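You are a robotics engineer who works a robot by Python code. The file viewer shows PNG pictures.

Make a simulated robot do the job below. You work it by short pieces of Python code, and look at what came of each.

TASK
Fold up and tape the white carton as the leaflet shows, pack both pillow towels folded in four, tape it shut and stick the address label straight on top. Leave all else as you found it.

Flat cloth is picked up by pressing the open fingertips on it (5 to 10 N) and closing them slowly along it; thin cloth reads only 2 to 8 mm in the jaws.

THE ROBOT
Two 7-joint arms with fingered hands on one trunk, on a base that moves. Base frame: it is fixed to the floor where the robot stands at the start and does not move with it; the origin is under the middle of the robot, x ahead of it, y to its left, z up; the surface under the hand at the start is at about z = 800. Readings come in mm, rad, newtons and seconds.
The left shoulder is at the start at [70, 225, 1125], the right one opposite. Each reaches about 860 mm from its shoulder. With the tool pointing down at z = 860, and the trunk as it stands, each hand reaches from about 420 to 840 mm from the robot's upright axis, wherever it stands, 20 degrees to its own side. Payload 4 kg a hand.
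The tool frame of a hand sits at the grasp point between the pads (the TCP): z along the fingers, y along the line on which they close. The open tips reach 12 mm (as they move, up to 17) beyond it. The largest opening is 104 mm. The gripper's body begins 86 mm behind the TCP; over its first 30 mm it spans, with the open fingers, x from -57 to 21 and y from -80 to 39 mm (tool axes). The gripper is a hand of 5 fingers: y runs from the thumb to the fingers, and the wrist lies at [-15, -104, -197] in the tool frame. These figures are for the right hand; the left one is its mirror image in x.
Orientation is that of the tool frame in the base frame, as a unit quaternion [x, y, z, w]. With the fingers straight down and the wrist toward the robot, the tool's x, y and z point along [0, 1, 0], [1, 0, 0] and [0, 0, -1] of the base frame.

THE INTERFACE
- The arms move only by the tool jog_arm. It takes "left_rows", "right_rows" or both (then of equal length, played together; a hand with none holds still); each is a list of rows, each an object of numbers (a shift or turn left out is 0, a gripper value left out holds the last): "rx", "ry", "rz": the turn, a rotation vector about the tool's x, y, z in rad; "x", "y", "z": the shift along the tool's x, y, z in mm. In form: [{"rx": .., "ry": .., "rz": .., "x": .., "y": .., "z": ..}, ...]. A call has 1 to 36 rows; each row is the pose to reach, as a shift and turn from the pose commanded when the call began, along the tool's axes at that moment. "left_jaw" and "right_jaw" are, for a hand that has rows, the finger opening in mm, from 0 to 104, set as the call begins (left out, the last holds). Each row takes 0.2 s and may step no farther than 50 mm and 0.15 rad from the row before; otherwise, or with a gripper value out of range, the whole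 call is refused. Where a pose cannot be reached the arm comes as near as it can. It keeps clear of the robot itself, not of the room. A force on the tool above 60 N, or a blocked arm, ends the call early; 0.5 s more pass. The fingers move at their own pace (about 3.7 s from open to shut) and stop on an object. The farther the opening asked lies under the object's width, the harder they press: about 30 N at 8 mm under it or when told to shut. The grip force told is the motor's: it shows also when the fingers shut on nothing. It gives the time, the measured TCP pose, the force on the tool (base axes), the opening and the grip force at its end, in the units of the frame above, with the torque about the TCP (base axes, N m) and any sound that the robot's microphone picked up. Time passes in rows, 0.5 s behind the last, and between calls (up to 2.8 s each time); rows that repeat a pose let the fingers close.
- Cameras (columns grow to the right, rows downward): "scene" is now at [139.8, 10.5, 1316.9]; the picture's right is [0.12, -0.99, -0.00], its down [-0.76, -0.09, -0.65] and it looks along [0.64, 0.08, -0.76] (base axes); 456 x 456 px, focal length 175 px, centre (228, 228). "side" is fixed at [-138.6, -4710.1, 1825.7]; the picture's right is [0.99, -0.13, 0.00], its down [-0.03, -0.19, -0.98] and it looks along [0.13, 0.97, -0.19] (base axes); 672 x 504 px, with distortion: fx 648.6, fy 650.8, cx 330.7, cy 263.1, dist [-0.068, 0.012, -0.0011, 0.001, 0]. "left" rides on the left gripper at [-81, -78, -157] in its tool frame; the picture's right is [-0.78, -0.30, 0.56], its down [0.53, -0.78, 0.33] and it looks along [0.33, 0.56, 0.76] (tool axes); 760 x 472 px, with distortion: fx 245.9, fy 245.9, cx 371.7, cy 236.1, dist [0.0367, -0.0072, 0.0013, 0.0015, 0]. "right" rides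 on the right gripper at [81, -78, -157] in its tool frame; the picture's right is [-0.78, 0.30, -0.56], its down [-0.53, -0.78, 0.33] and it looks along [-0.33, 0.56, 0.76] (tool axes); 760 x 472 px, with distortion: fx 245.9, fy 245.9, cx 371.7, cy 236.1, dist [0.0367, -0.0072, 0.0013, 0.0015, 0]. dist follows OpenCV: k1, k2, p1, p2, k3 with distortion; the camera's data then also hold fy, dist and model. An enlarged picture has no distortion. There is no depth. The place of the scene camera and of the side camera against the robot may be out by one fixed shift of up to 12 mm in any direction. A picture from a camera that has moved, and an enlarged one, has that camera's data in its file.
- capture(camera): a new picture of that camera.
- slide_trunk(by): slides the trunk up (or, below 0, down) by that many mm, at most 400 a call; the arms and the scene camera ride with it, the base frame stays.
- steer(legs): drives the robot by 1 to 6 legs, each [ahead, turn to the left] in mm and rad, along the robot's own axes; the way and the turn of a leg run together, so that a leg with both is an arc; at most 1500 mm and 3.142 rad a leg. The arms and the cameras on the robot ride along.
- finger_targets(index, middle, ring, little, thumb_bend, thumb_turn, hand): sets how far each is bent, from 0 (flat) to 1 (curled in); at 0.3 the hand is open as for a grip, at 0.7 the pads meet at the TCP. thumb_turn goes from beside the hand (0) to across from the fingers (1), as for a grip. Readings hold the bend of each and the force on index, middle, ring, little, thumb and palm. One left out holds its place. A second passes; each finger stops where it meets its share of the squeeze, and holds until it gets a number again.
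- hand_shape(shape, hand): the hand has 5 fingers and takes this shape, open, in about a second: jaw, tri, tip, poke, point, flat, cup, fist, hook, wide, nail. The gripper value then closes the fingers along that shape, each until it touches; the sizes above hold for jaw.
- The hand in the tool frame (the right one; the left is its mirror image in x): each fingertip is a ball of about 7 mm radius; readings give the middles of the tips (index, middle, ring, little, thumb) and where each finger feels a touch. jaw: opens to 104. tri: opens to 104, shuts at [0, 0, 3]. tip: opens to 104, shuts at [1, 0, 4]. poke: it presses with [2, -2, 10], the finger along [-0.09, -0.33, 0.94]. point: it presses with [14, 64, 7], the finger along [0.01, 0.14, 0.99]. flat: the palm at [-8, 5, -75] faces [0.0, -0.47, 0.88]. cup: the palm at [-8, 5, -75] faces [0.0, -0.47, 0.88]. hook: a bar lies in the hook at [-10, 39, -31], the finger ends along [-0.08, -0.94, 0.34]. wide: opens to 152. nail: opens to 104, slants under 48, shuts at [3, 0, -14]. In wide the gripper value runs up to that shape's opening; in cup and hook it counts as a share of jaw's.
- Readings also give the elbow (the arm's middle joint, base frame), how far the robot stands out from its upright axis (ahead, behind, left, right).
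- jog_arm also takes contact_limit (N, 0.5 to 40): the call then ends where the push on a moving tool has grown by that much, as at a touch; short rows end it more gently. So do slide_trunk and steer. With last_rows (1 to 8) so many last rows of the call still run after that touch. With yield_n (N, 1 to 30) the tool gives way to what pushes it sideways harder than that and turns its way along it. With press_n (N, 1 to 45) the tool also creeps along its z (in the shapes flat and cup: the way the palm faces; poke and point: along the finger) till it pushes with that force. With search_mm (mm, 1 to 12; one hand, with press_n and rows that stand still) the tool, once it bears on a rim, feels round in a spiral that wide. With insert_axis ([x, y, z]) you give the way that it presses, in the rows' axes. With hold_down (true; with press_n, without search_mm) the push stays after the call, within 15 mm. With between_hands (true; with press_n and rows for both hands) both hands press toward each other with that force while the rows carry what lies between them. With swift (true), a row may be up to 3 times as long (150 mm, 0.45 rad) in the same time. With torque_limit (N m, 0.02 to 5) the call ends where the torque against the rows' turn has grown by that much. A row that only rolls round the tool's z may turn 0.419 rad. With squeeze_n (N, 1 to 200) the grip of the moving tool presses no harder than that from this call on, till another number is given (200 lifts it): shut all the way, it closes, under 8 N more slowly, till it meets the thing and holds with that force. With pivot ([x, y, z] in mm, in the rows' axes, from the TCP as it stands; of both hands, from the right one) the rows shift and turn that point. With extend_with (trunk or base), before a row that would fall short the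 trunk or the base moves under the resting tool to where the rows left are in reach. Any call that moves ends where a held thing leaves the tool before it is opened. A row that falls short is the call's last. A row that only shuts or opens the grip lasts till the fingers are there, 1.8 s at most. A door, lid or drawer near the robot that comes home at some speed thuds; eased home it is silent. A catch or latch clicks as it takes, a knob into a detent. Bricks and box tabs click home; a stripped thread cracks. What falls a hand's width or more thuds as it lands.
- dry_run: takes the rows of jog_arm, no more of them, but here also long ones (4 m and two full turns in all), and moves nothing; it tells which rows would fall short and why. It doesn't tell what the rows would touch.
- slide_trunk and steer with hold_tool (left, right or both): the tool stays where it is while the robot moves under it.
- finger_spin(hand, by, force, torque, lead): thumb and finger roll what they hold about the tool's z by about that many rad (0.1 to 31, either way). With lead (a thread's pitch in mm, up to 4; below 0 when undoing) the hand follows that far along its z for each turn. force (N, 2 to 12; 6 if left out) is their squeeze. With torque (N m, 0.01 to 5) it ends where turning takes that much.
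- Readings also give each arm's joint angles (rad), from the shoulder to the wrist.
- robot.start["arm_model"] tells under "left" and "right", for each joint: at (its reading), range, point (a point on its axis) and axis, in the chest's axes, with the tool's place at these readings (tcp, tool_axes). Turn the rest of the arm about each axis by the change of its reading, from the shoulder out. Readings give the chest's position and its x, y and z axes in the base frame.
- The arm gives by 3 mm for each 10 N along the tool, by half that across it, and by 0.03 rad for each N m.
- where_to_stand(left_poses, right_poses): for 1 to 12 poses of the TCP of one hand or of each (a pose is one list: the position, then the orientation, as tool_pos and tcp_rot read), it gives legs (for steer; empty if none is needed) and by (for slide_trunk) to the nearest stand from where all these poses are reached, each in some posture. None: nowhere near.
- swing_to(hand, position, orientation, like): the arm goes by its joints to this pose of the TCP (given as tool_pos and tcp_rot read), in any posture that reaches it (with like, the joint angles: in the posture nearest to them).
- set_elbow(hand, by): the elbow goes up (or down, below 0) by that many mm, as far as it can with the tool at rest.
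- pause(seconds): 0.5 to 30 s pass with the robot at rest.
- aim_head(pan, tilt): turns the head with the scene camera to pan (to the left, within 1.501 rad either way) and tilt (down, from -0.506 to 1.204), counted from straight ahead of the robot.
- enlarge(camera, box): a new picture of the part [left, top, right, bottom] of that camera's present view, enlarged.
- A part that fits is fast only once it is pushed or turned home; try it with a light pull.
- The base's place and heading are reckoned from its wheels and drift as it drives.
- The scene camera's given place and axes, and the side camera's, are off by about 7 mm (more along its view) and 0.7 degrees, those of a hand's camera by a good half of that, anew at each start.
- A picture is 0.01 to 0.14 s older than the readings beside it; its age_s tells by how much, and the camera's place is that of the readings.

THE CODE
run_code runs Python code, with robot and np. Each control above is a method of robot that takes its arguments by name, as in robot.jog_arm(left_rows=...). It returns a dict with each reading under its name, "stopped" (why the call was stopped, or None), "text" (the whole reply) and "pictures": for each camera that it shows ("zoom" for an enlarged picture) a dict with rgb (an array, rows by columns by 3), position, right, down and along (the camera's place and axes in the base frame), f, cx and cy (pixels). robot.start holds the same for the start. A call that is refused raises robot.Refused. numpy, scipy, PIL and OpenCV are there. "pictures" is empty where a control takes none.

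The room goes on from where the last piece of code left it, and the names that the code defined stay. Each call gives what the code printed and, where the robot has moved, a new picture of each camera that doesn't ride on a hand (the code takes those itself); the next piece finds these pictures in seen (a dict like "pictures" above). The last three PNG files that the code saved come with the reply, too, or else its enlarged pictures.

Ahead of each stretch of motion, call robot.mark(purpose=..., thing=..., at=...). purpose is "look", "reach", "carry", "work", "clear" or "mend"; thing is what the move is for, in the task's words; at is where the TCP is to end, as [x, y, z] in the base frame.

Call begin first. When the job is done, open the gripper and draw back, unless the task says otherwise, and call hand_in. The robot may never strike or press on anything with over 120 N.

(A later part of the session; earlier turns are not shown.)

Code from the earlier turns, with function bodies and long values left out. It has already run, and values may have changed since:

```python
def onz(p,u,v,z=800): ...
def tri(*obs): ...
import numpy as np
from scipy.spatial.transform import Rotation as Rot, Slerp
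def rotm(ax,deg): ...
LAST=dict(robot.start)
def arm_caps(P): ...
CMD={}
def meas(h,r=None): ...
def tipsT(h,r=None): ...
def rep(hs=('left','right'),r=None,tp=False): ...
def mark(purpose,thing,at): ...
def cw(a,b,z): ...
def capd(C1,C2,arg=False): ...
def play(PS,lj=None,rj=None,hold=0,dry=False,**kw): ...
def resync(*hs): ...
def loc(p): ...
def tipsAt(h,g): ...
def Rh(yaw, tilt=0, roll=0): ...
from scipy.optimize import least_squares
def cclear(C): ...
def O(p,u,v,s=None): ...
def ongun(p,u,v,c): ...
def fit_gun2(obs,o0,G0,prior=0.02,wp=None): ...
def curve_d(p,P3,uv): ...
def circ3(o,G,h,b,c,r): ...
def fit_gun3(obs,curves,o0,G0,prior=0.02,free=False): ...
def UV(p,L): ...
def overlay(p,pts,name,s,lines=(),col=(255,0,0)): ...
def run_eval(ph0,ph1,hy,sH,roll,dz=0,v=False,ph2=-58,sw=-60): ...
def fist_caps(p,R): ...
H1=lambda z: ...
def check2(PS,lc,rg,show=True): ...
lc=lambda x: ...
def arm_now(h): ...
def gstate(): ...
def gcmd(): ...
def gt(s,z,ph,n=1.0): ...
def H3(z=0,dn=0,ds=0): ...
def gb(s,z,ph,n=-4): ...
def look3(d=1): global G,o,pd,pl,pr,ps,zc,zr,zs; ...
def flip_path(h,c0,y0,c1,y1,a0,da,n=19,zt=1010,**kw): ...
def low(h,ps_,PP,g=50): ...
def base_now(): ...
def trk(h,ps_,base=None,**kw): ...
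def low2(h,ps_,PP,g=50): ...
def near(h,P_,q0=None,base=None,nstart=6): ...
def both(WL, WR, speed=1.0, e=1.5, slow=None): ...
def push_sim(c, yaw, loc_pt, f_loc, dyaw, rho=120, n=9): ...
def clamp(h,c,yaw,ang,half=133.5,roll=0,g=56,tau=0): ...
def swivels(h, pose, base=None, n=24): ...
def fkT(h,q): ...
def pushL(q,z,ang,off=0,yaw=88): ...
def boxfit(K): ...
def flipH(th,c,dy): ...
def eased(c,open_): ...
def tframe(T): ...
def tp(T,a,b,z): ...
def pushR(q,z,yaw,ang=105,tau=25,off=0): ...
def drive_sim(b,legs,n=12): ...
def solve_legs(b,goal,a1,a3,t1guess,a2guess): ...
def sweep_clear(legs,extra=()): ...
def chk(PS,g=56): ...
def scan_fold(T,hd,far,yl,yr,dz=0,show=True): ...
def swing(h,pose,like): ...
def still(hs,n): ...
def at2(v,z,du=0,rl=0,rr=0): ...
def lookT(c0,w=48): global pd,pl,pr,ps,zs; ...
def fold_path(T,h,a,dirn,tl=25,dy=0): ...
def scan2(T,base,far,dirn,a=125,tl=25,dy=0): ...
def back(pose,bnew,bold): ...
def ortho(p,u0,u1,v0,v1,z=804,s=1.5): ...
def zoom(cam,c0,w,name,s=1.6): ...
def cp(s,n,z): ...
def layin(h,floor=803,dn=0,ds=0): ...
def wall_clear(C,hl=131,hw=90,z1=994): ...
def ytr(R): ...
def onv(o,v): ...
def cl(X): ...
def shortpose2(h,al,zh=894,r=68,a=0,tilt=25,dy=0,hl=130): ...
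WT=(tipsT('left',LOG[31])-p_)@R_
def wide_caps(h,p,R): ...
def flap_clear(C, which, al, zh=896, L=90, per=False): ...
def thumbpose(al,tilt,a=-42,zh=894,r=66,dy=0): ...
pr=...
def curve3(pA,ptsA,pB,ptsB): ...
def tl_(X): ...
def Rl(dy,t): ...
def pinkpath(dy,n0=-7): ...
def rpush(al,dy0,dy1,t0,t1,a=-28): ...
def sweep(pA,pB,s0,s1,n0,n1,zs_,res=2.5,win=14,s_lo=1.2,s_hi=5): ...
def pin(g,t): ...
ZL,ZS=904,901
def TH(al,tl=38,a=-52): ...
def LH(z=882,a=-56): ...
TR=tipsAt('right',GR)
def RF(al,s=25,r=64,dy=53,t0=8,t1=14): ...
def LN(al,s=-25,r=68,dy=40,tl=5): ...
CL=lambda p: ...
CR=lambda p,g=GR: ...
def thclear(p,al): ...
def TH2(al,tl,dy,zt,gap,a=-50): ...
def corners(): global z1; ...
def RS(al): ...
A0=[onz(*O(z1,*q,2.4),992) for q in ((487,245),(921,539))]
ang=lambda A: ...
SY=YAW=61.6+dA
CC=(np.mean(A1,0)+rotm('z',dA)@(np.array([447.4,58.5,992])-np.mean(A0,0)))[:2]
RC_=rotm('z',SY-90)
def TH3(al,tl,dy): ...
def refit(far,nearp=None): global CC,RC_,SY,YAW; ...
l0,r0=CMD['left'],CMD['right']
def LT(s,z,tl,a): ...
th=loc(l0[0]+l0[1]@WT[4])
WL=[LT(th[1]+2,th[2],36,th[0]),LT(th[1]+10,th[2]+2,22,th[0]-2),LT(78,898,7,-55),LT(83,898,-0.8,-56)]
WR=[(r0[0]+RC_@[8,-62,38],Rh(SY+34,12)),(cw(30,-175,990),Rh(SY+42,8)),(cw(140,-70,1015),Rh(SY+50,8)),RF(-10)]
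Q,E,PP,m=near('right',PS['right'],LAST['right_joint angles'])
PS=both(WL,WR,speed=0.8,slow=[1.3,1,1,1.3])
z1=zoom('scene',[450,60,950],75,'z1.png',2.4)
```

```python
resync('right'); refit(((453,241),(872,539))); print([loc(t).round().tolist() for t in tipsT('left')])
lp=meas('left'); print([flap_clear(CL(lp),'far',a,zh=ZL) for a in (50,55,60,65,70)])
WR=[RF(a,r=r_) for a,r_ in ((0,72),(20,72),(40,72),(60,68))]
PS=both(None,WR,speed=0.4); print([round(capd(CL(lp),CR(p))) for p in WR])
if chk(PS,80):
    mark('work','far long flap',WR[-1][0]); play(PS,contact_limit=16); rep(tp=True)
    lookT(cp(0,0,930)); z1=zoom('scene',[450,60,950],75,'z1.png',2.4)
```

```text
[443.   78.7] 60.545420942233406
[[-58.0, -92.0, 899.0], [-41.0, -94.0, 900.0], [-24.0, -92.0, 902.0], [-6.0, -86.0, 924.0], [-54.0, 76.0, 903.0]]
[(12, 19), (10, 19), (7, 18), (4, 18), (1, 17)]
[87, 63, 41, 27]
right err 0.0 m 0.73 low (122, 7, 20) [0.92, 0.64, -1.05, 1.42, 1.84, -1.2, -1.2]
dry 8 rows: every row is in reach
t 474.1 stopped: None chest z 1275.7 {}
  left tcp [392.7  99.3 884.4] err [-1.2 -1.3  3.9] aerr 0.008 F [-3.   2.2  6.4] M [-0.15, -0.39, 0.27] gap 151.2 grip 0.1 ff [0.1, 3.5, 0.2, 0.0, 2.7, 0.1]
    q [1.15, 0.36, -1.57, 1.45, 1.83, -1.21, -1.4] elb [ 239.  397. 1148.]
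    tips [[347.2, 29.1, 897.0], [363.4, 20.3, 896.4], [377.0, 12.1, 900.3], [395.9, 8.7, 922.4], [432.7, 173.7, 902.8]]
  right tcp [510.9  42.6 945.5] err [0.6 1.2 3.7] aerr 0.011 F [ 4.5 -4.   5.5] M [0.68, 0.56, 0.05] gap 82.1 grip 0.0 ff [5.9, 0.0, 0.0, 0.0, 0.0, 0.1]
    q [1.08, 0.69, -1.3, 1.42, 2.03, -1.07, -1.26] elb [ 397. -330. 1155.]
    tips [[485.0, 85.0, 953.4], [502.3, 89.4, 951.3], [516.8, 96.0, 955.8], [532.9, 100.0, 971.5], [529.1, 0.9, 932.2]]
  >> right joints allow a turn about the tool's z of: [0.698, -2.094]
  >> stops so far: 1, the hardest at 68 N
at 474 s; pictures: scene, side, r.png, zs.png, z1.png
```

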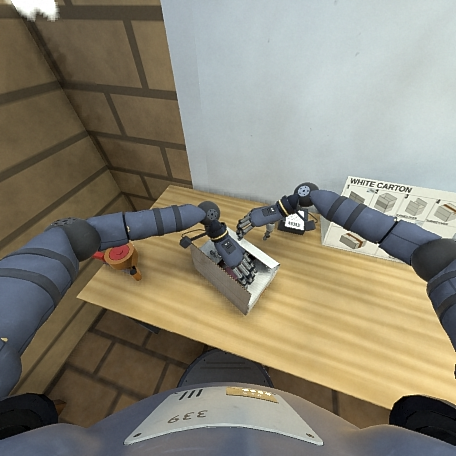

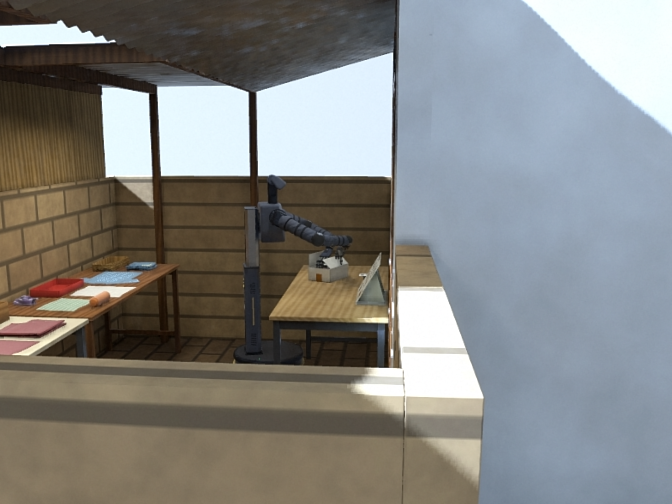

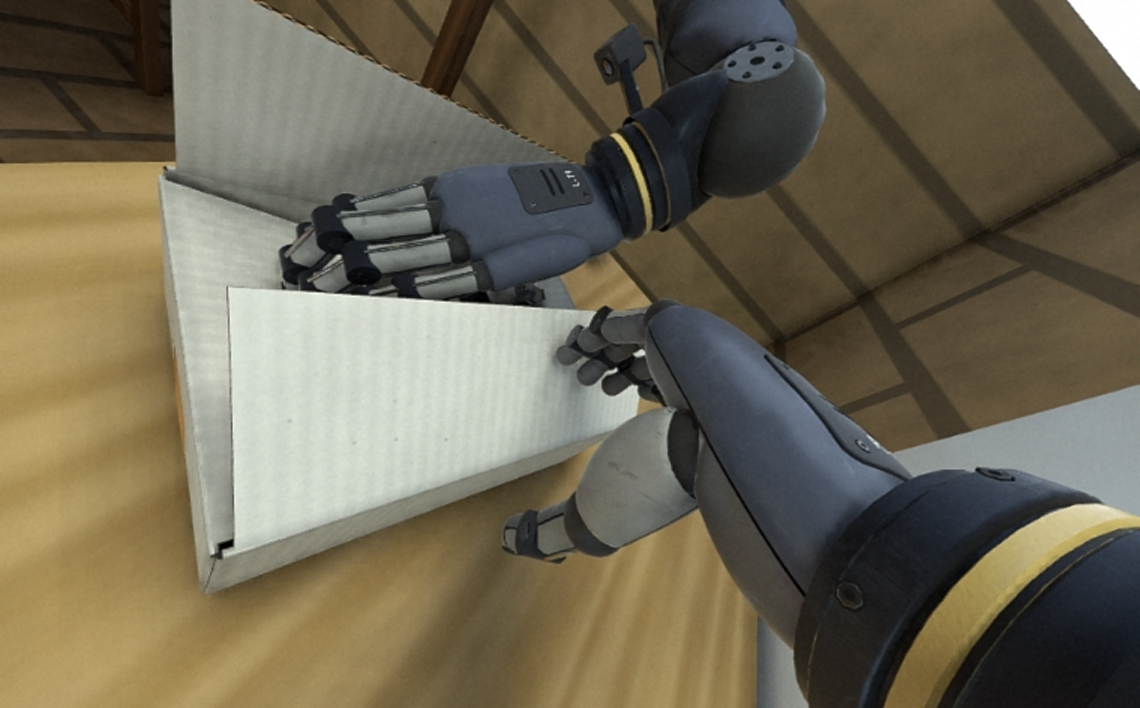

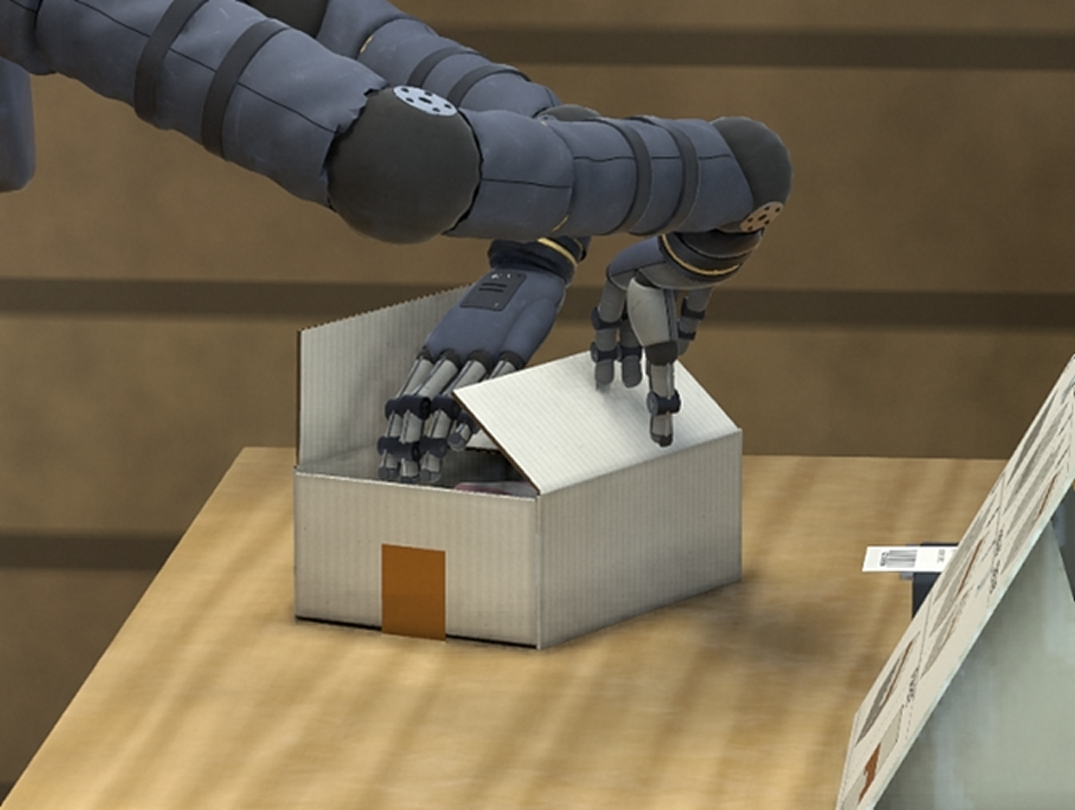

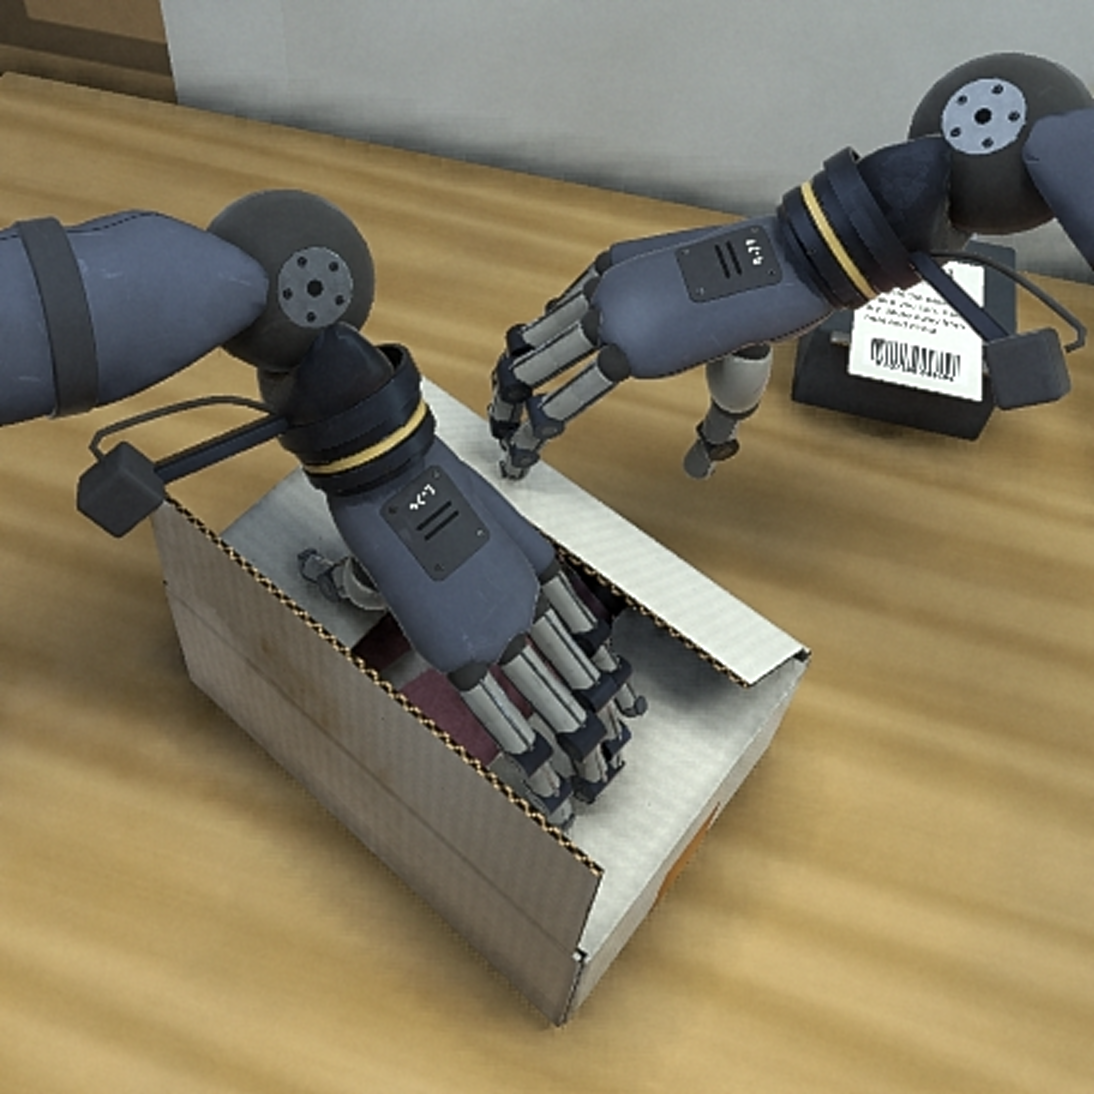

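```python
def hingefit(pts,z=903):
    global CC,SY,YAW,RC_
    M={'NR':(-90,-130),'FR':(90,-130),'NL':(-90,130),'FL':(90,130)}
    X=np.array([onz(*o,z)[:2] for k,o in pts]); L=np.array([M[k] for k,o in pts],float)
    f=lambda x:((rotm('z',x[2]-90)[:2,:2]@L.T).T+x[:2]-X).ravel()
    s=least_squares(f,[CC[0],CC[1],SY]); CC=s.x[:2].copy(); SY=YAW=s.x[2]; RC_=rotm('z',SY-90); print('carton',CC.round(1),round(SY,1),'res',s.fun.round(1))
z1['S']=2.4
hingefit([('NR',O(z1,580,957)),('FR',O(z1,806,653)),('NL',O(z1,165,583)),('NR',O(pr,166,170)),('FR',O(pr,217,551))])
X,e=tri(O(z1,748,683),O(pr,228,287)); print(loc(X).round(),e,np.degrees(np.arctan2(90-loc(X)[0],X[2]-ZL)))
print([loc(t).round().tolist() for t in tipsT('left')],[loc(t).round().tolist() for t in tipsT('right')])
lp=meas('left'); print([flap_clear(CL(lp),'far',a,zh=ZL) for a in (35,40,45,50,55,60)],flap_clear(CL(lp),'near',0,zh=ZL))
```

```text
carton [428.4  87. ] 64.6 res [-1.2  0.2 -4.4 -2.9 -2.4  1.6  5.5  1.9  2.5 -0.9]
[  25. -124.  966.] [2.1, 2.1] 46.31570490129479
[[-49.0, -87.0, 897.0], [-30.0, -88.0, 896.0], [-14.0, -90.0, 900.0], [4.0, -85.0, 922.0], [-33.0, 80.0, 903.0]] [[52.0, 22.0, 953.0], [66.0, 34.0, 951.0], [76.0, 46.0, 956.0], [89.0, 56.0, 972.0], [128.0, -35.0, 932.0]]
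[(17, 19), (10, 19), (3, 19), (-1, 19), (-1, 19), (-4, 18)] (24, 7)
at 474 s; pictures: none, as the robot has not moved
```

```python
def rollabout(pose,ang_,piv,axis):
    Rr=Rot.from_rotvec(np.radians(ang_)*np.array(axis)).as_matrix(); return (piv+Rr@(pose[0]-piv),Rr@pose[1])
l0,r0=CMD['left'],CMD['right']; es=RC_@[0,1,0]; ea=RC_@[1,0,0]
WL=[rollabout(l0,a,cw(-42,0,893),-es) for a in (9,17)]
WR=[(r0[0]+[0,0,-10],Rh(SY+50,12.5)),(r0[0]+[0,0,-22]-2*ea,Rh(SY+51,13))]
for p,q in zip(WL,WR): print([flap_clear(CL(p),'far',a,zh=ZL) for a in (50,55,60,65,70)],flap_clear(CL(p),'near',0,zh=ZL),[loc(p[0]+p[1]@t).round().tolist() for t in WT[[0,1,4]]],loc(q[0]+q[1]@TR[0]).round(),capd(CL(p),CR(q)))
PS=both(WL,WR,speed=0.5)
if chk(PS,80):
    mark('work','far long flap',WR[-1][0]); play(PS); rep(tp=True)
    lookT(cp(0,0,930)); z1=zoom('scene',[440,70,950],75,'z1.png',2.4)
```

```text
[(10, 19), (8, 19), (4, 18), (1, 17), (-3, 17)] (13, 1) [[-48.0, -83.0, 892.0], [-31.0, -87.0, 895.0], [-33.0, 81.0, 899.0]] [ 54.  19. 938.] 41.312764708983906
[(22, 18), (16, 18), (11, 17), (6, 17), (2, 17)] (-3, 1) [[-48.0, -83.0, 891.0], [-31.0, -87.0, 896.0], [-34.0, 81.0, 901.0]] [ 52.  18. 927.] 54.02736803600085
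left err 0.0 m 0.76 low (69, 0, 4) [0.96, 0.49, -1.38, 1.66, 1.59, -1.09, -1.48]
right err 0.0 m 0.8 low (99, 5, 20) [0.91, 0.61, -1.07, 1.36, 1.87, -1.2, -1.3]
gap 28
dry 6 rows: every row is in reach
t 475.8 stopped: None chest z 1275.7 {}
  left tcp [395.   98.3 886.5] err [-2.  -0.9  3.9] aerr 0.006 F [-3.4 -1.6  7.3] M [0.47, -0.21, 0.02] gap 151.9 grip 0.1 ff [3.2, 0.1, 0.0, 0.0, 2.9, 0.1]
    q [1.09, 0.51, -1.54, 1.67, 1.68, -0.98, -1.47] elb [ 203.  434. 1138.]
    tips [[346.8, 29.0, 897.0], [361.8, 21.0, 899.8], [374.3, 13.4, 908.1], [386.9, 12.9, 934.5], [431.3, 173.9, 904.7]]
  right tcp [509.1  44.7 925.3] err [0.6 2.5 5.5] aerr 0.017 F [ 1.6 -0.9  6.9] M [0.6, 0.55, -0.11] gap 82.0 grip 0.0 ff [6.4, 0.0, 0.0, 0.0, 0.0, 0.0]
    q [1.04, 0.66, -1.29, 1.36, 2.05, -1.09, -1.35] elb [ 395. -322. 1142.]
    tips [[483.3, 85.4, 934.4], [499.0, 91.2, 932.1], [513.4, 98.1, 936.7], [529.4, 102.3, 952.4], [528.5, 3.9, 911.0]]
  >> left joints allow a turn about the tool's z of: [3.316, -2.967]
  >> right joints allow a turn about the tool's z of: [0.698, -1.92]
  >> stops so far: 1, the hardest at 68 N
at 476 s; pictures: scene, side, r.png, zs.png, z1.png
```

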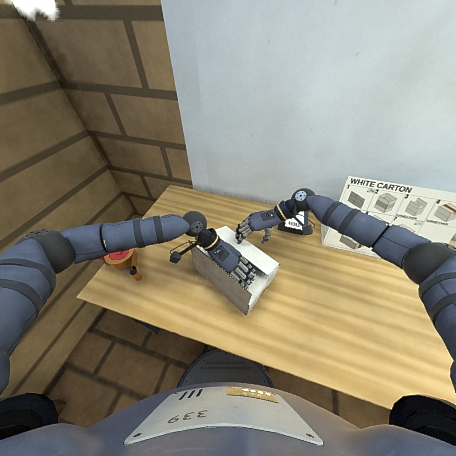

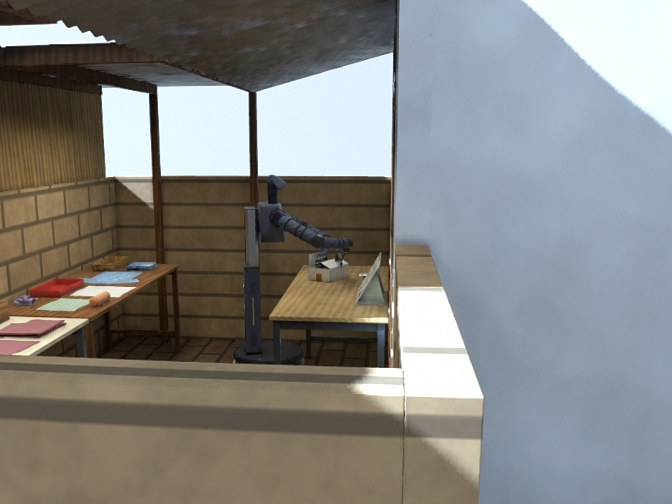

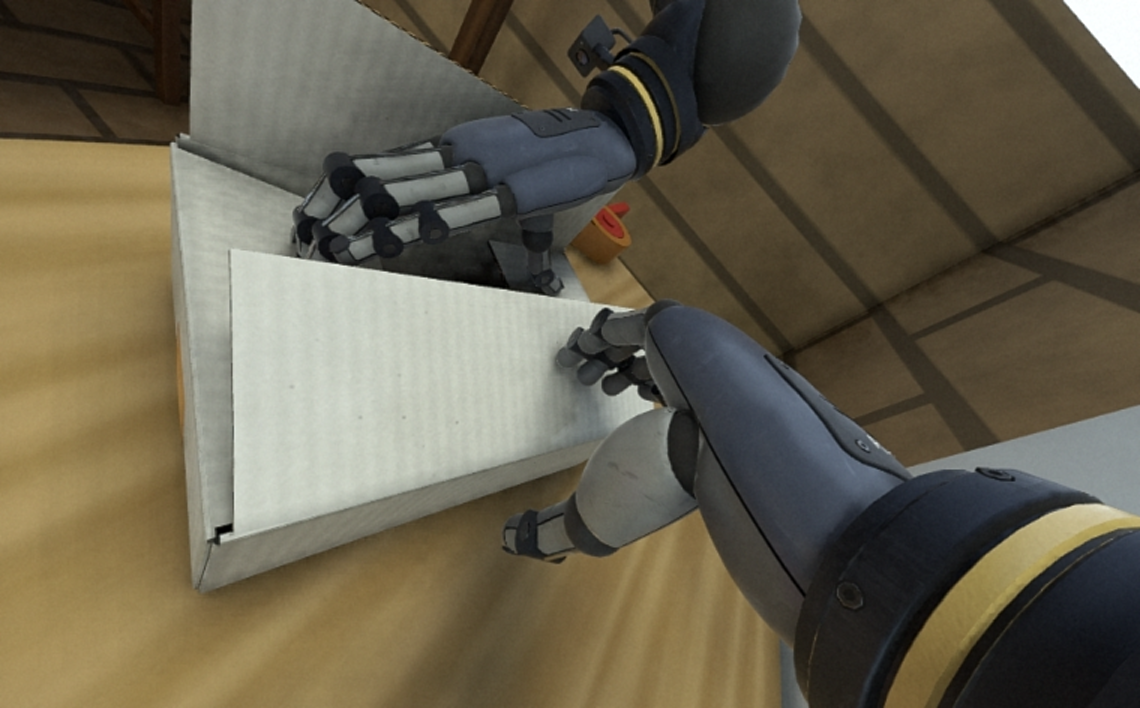

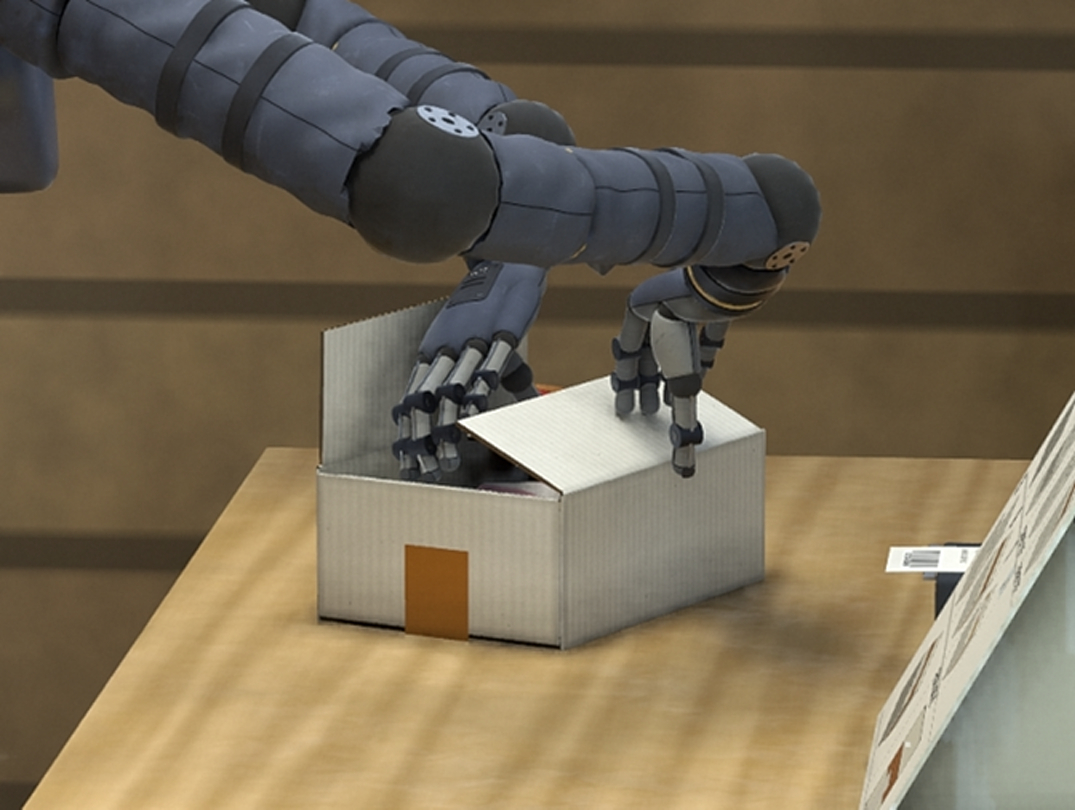

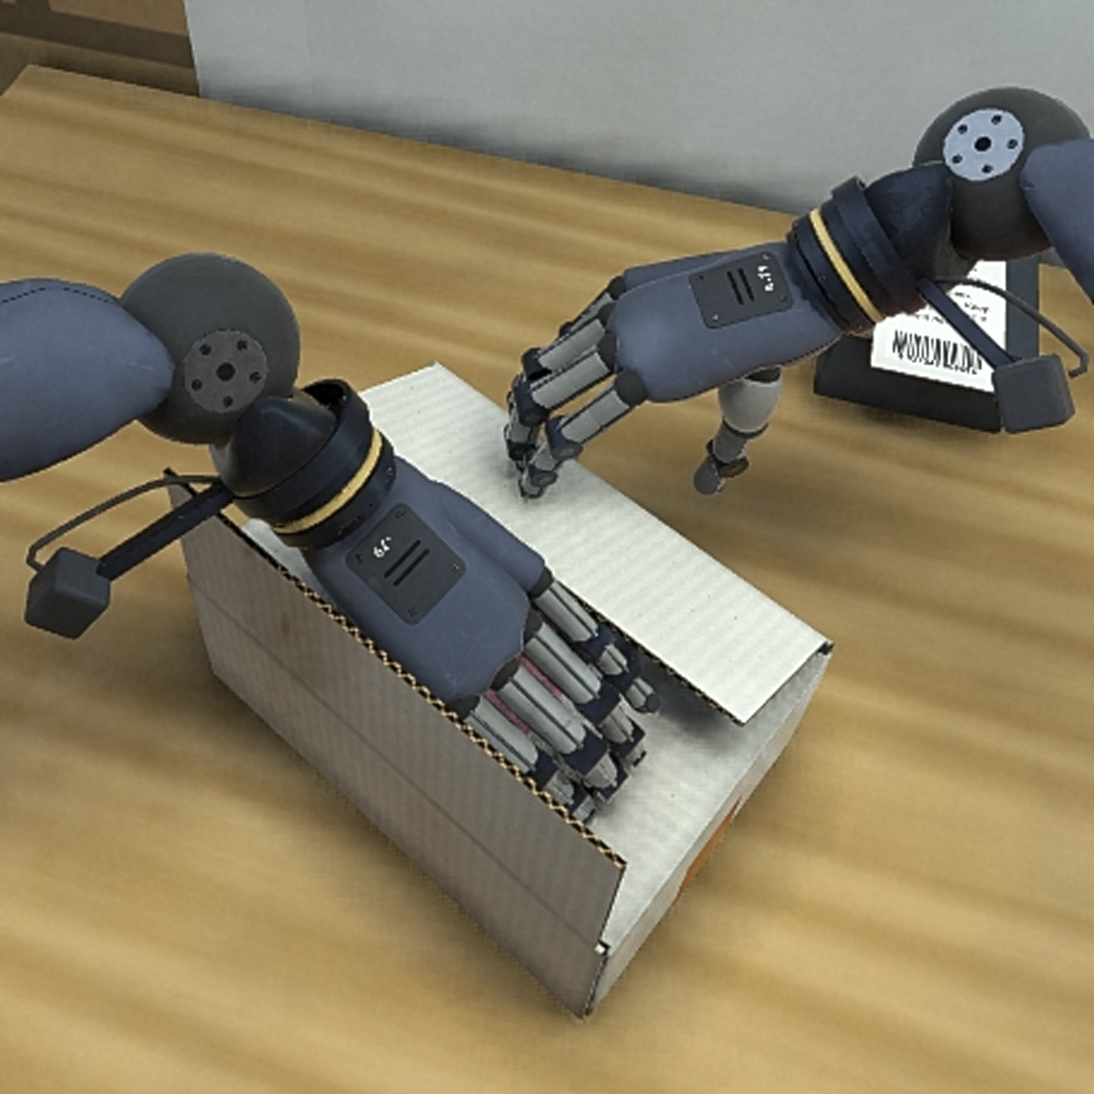

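```python
z1['S']=2.4
hingefit([('NR',O(z1,603,950)),('FR',O(z1,829,648)),('FL',O(z1,439,365)),('NR',O(pr,176,141)),('FR',O(pr,216,538))])
l0,r0=CMD['left'],CMD['right']; es=RC_@[0,1,0]; ea=RC_@[1,0,0]
idx=r0[0]+r0[1]@TR[0]; print(loc(idx).round(1))
def RI(z,t,dy=51,g=80,a=None):
    R=Rh(SY+dy,t); p=idx.copy(); p[2]=z
    if a is not None: p=p+ea*(a-loc(idx)[0])
    return p-R@tipsAt('right',g)[0],R
WL=[(l0[0]+[0,0,45],l0[1]),(cw(-62,15,1008),Rh(SY+180+10,2,0)),(cw(-150,30,1012),Rh(SY+180+32,5)),LN(-14,s=-22)]
WR=[RI(idx[2]-1,13),RI(919,13.5),RI(912,14),RI(911,14)]
PS=both(WL,WR,speed=0.8)
print([flap_clear(CL(p),'near',0,zh=ZL+2)[0] for p in PS['left']],[round(capd(CL(a),CR(b_))) for a,b_ in zip(PS['left'],PS['right'])],[flap_clear(CL(p),'far',63,zh=ZL)[0] for p in PS['left'][:6]])
print(chk(PS,80))
```

```text
carton [430.4  85.9] 64.2 res [ 0.3  0.3 -2.5 -3.9 -4.5  0.9  4.7  4.3  2.  -1.7]
[ 49.1  19.  926.7]
[-1, 5, 24, 25, 19, 14, 28, 26, 28, 15, 7, 16, 20] [57, 67, 70, 79, 81, 83, 95, 115, 134, 146, 148, 153, 155] [8, 18, 32, 57, 74, 81]
left err 0.0 m 0.25 low (80, 0, 4) [0.77, 1.07, -1.3, 2.26, 1.4, -0.82, -0.61]
right err 0.0 m 0.75 low (82, 9, 20) [0.81, 0.57, -0.93, 1.32, 1.79, -1.26, -1.33]
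gap 57
dry 13 rows: every row is in reach
True
at 476 s; pictures: scene, side
```

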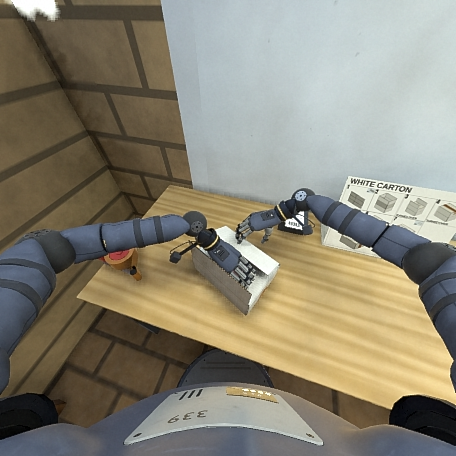

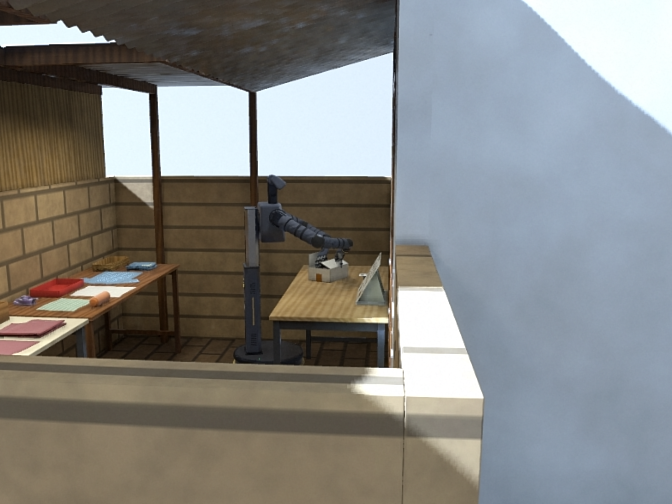

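```python
WR=[RI(idx[2]-1,13),RI(918,13.5),RI(910,14),RI(908,14)]
PS=both(WL,WR,speed=0.8)
mark('reach','near long flap',WL[-1][0]); play(PS); rep(tp=True)
lookT(cp(0,0,930)); z1=zoom('scene',[440,70,950],75,'z1.png',2.4)
```

```text
t 479.7 stopped: None chest z 1276.7 {}
  left tcp [251.4 176.5 923.9] err [-0.9 -1.6  1.1] aerr 0.005 F [-0.8 -0.4  0.4] M [0.1, -0.04, 0.03] gap 151.6 grip 0.1 ff [0.1, 0.1, 0.1, 0.2, 0.1, 0.0]
    q [1.04, 1.08, -1.61, 2.27, 1.42, -0.68, -0.57] elb [  52.  535. 1189.]
    tips [[264.5, 97.9, 945.5], [282.2, 99.9, 944.2], [298.2, 103.6, 948.1], [314.0, 116.0, 969.4], [230.2, 258.3, 931.9]]
  right tcp [507.7  44.9 905.4] err [-0.5  2.8  5.1] aerr 0.014 F [ 2.1 -2.   8.7] M [0.37, 0.63, 0.15] gap 82.7 grip 0.1 ff [3.8, 3.7, 0.1, 0.0, 0.0, 0.1]
    q [1.0, 0.64, -1.28, 1.32, 2.05, -1.08, -1.4] elb [ 391. -318. 1132.]
    tips [[483.4, 82.8, 912.4], [497.7, 92.2, 913.4], [512.0, 98.2, 917.5], [528.1, 102.1, 933.1], [527.0, 4.4, 890.3]]
  >> left joints allow a turn about the tool's z of: [4.189, -0.873]
  >> right joints allow a turn about the tool's z of: [0.698, -1.92]
  >> stops so far: 1, the hardest at 68 N
at 480 s; pictures: scene, side, r.png, zs.png, z1.png
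```

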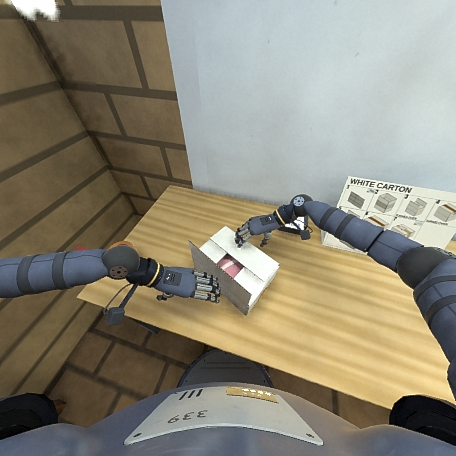

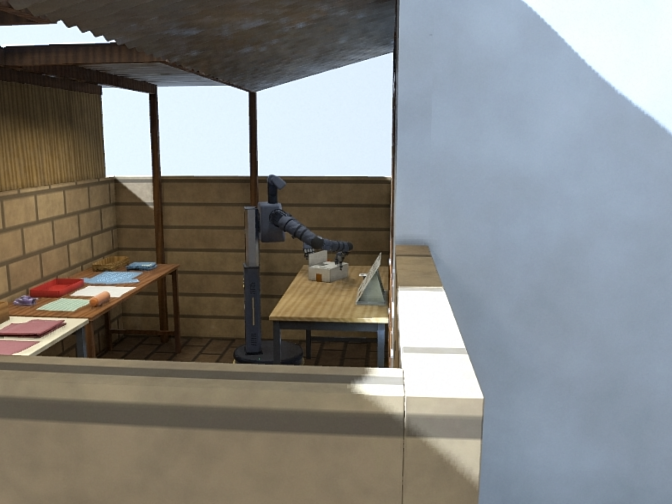

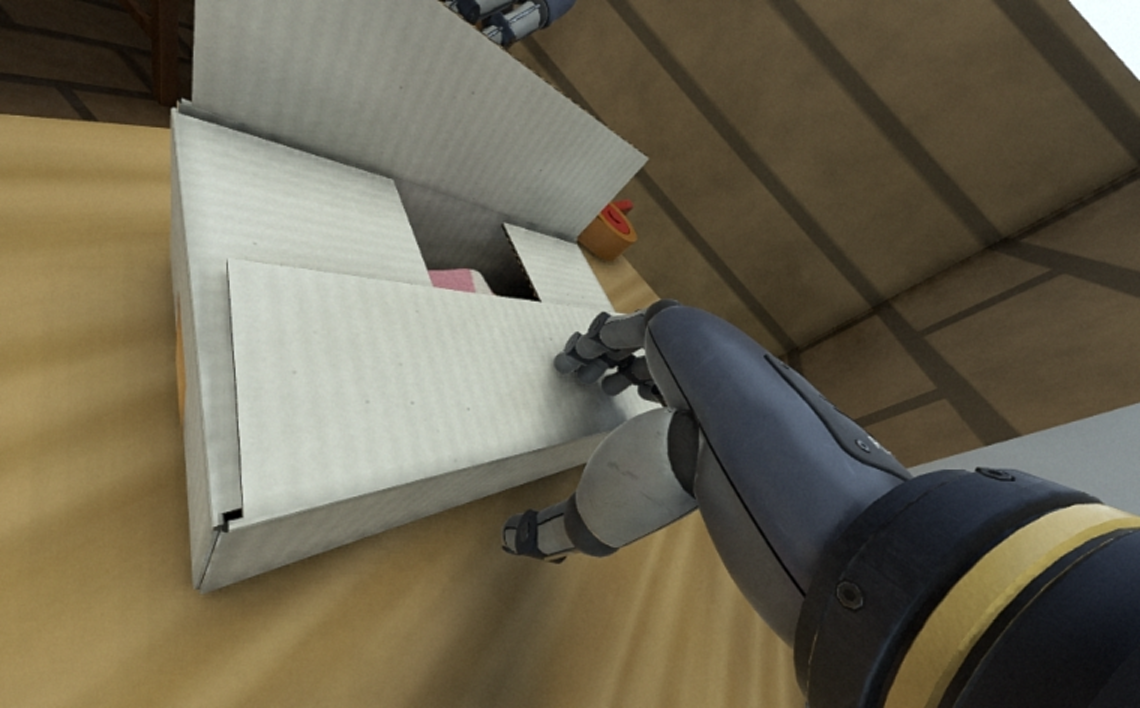

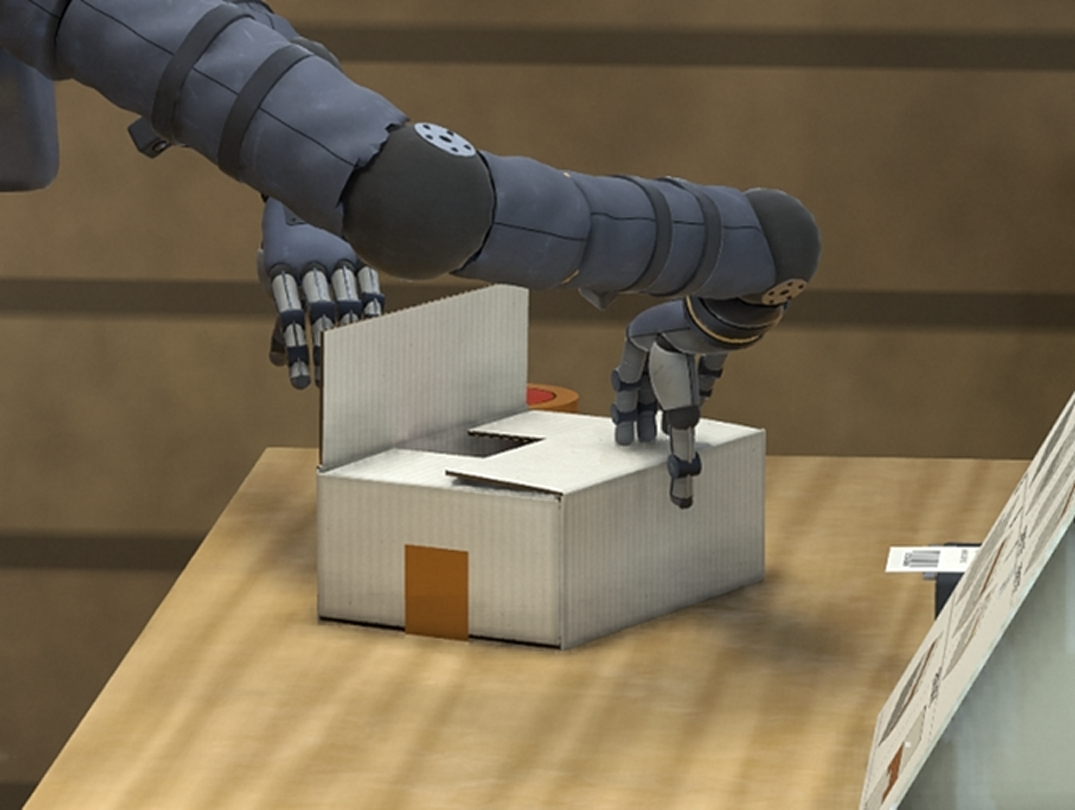

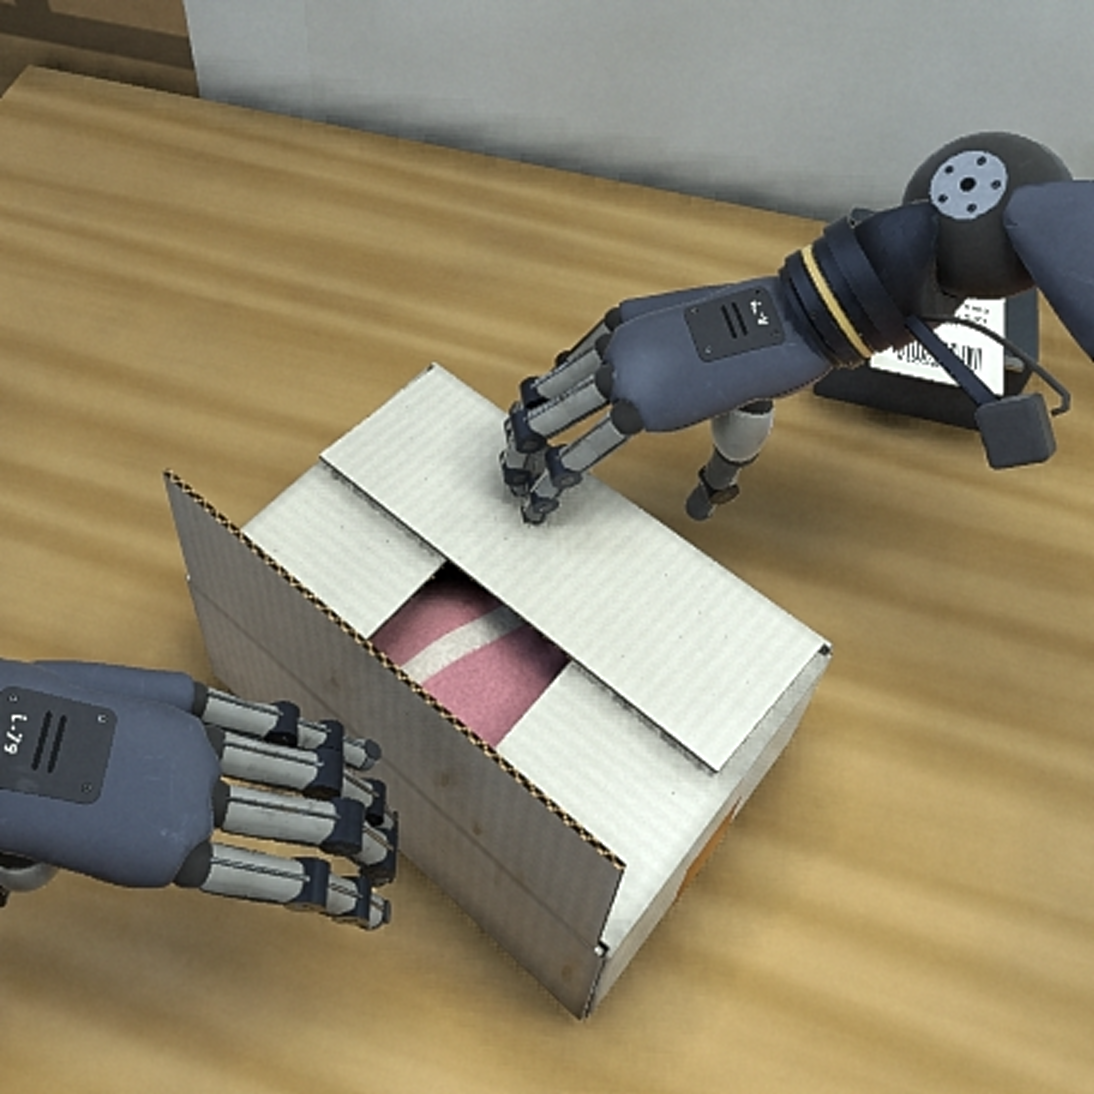

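```python
ZL,ZS,TOP=900,897,903
mark('work','far long flap',CMD['right'][0]-[0,0,4])
play(still(('right',),4),press_n=13,hold_down=True); rep(('right',),tp=True)
WL=[LN(a,s=-24,r=r_) for a,r_ in ((0,72),(20,72),(40,72),(60,70),(78,68),(91,66))]
PS=both(WL,None,speed=0.4); rp=meas('right'); print([round(capd(CL(p),CR(rp))) for p in WL])
if chk(PS,100):
    mark('work','near long flap',WL[-1][0]); play(PS,contact_limit=14); rep(tp=True)
    lookT(cp(0,0,930)); z1=zoom('scene',[440,70,950],75,'z1.png',2.4)
```

```text
t 480.9 stopped: None chest z 1276.7 {}
  right tcp [507.1  45.7 902.7] err [ 0.6 -0.7  3.4] aerr 0.016 F [ 1.9 -2.5 11.2] M [0.52, 0.68, 0.18] gap 81.0 grip 0.0 ff [0.1, 9.2, 0.0, 0.0, 0.0, 0.0]
    q [0.99, 0.64, -1.28, 1.31, 2.05, -1.08, -1.41] elb [ 389. -317. 1130.]
    tips [[482.4, 85.8, 911.3], [496.9, 93.3, 912.5], [511.3, 98.9, 915.0], [527.4, 102.9, 930.7], [526.5, 5.2, 887.5]]
  >> right joints allow a turn about the tool's z of: [0.698, -1.92]
  >> stops so far: 1, the hardest at 68 N
[139, 113, 82, 59, 40, 26]
left err 0.0 m 0.26 low (74, 9, 20) [0.88, 0.72, -1.31, 1.81, 1.5, -0.89, -0.74]
dry 10 rows: every row is in reach
t 487.4 stopped: None chest z 1276.5 {}
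  left tcp [373.7 148.6 893.7] err [-1.3 -3.6  4.6] aerr 0.019 F [-5.2  0.2  4.9] M [-0.49, -0.52, 0.02] gap 151.6 grip 0.1 ff [0.0, 4.5, 0.1, 0.1, 0.0, 0.0]
    q [1.07, 0.74, -1.56, 1.83, 1.62, -0.73, -0.76] elb [ 146.  487. 1153.]
    tips [[386.1, 70.2, 916.3], [403.6, 70.7, 917.1], [419.5, 77.8, 916.9], [435.7, 89.3, 939.5], [352.9, 230.6, 900.5]]
  right tcp [507.7  44.1 903.2] err [ 1.2 -2.3  3.9] aerr 0.022 F [ 3.8 -5.9 12.7] M [0.57, 0.52, 0.04] gap 81.2 grip 0.1 ff [0.0, 11.7, 0.0, 0.1, 0.1, 0.0]
    q [0.99, 0.64, -1.27, 1.31, 2.06, -1.08, -1.42] elb [ 389. -318. 1129.]
    tips [[483.2, 84.2, 912.0], [497.8, 90.8, 911.3], [512.2, 97.2, 915.8], [528.3, 101.0, 931.5], [527.0, 3.6, 887.8]]
  >> left joints allow a turn about the tool's z of: [2.793, -2.269]
  >> stops so far: 1, the hardest at 68 N
at 487 s; pictures: scene, side, r.png, zs.png, z1.png
```

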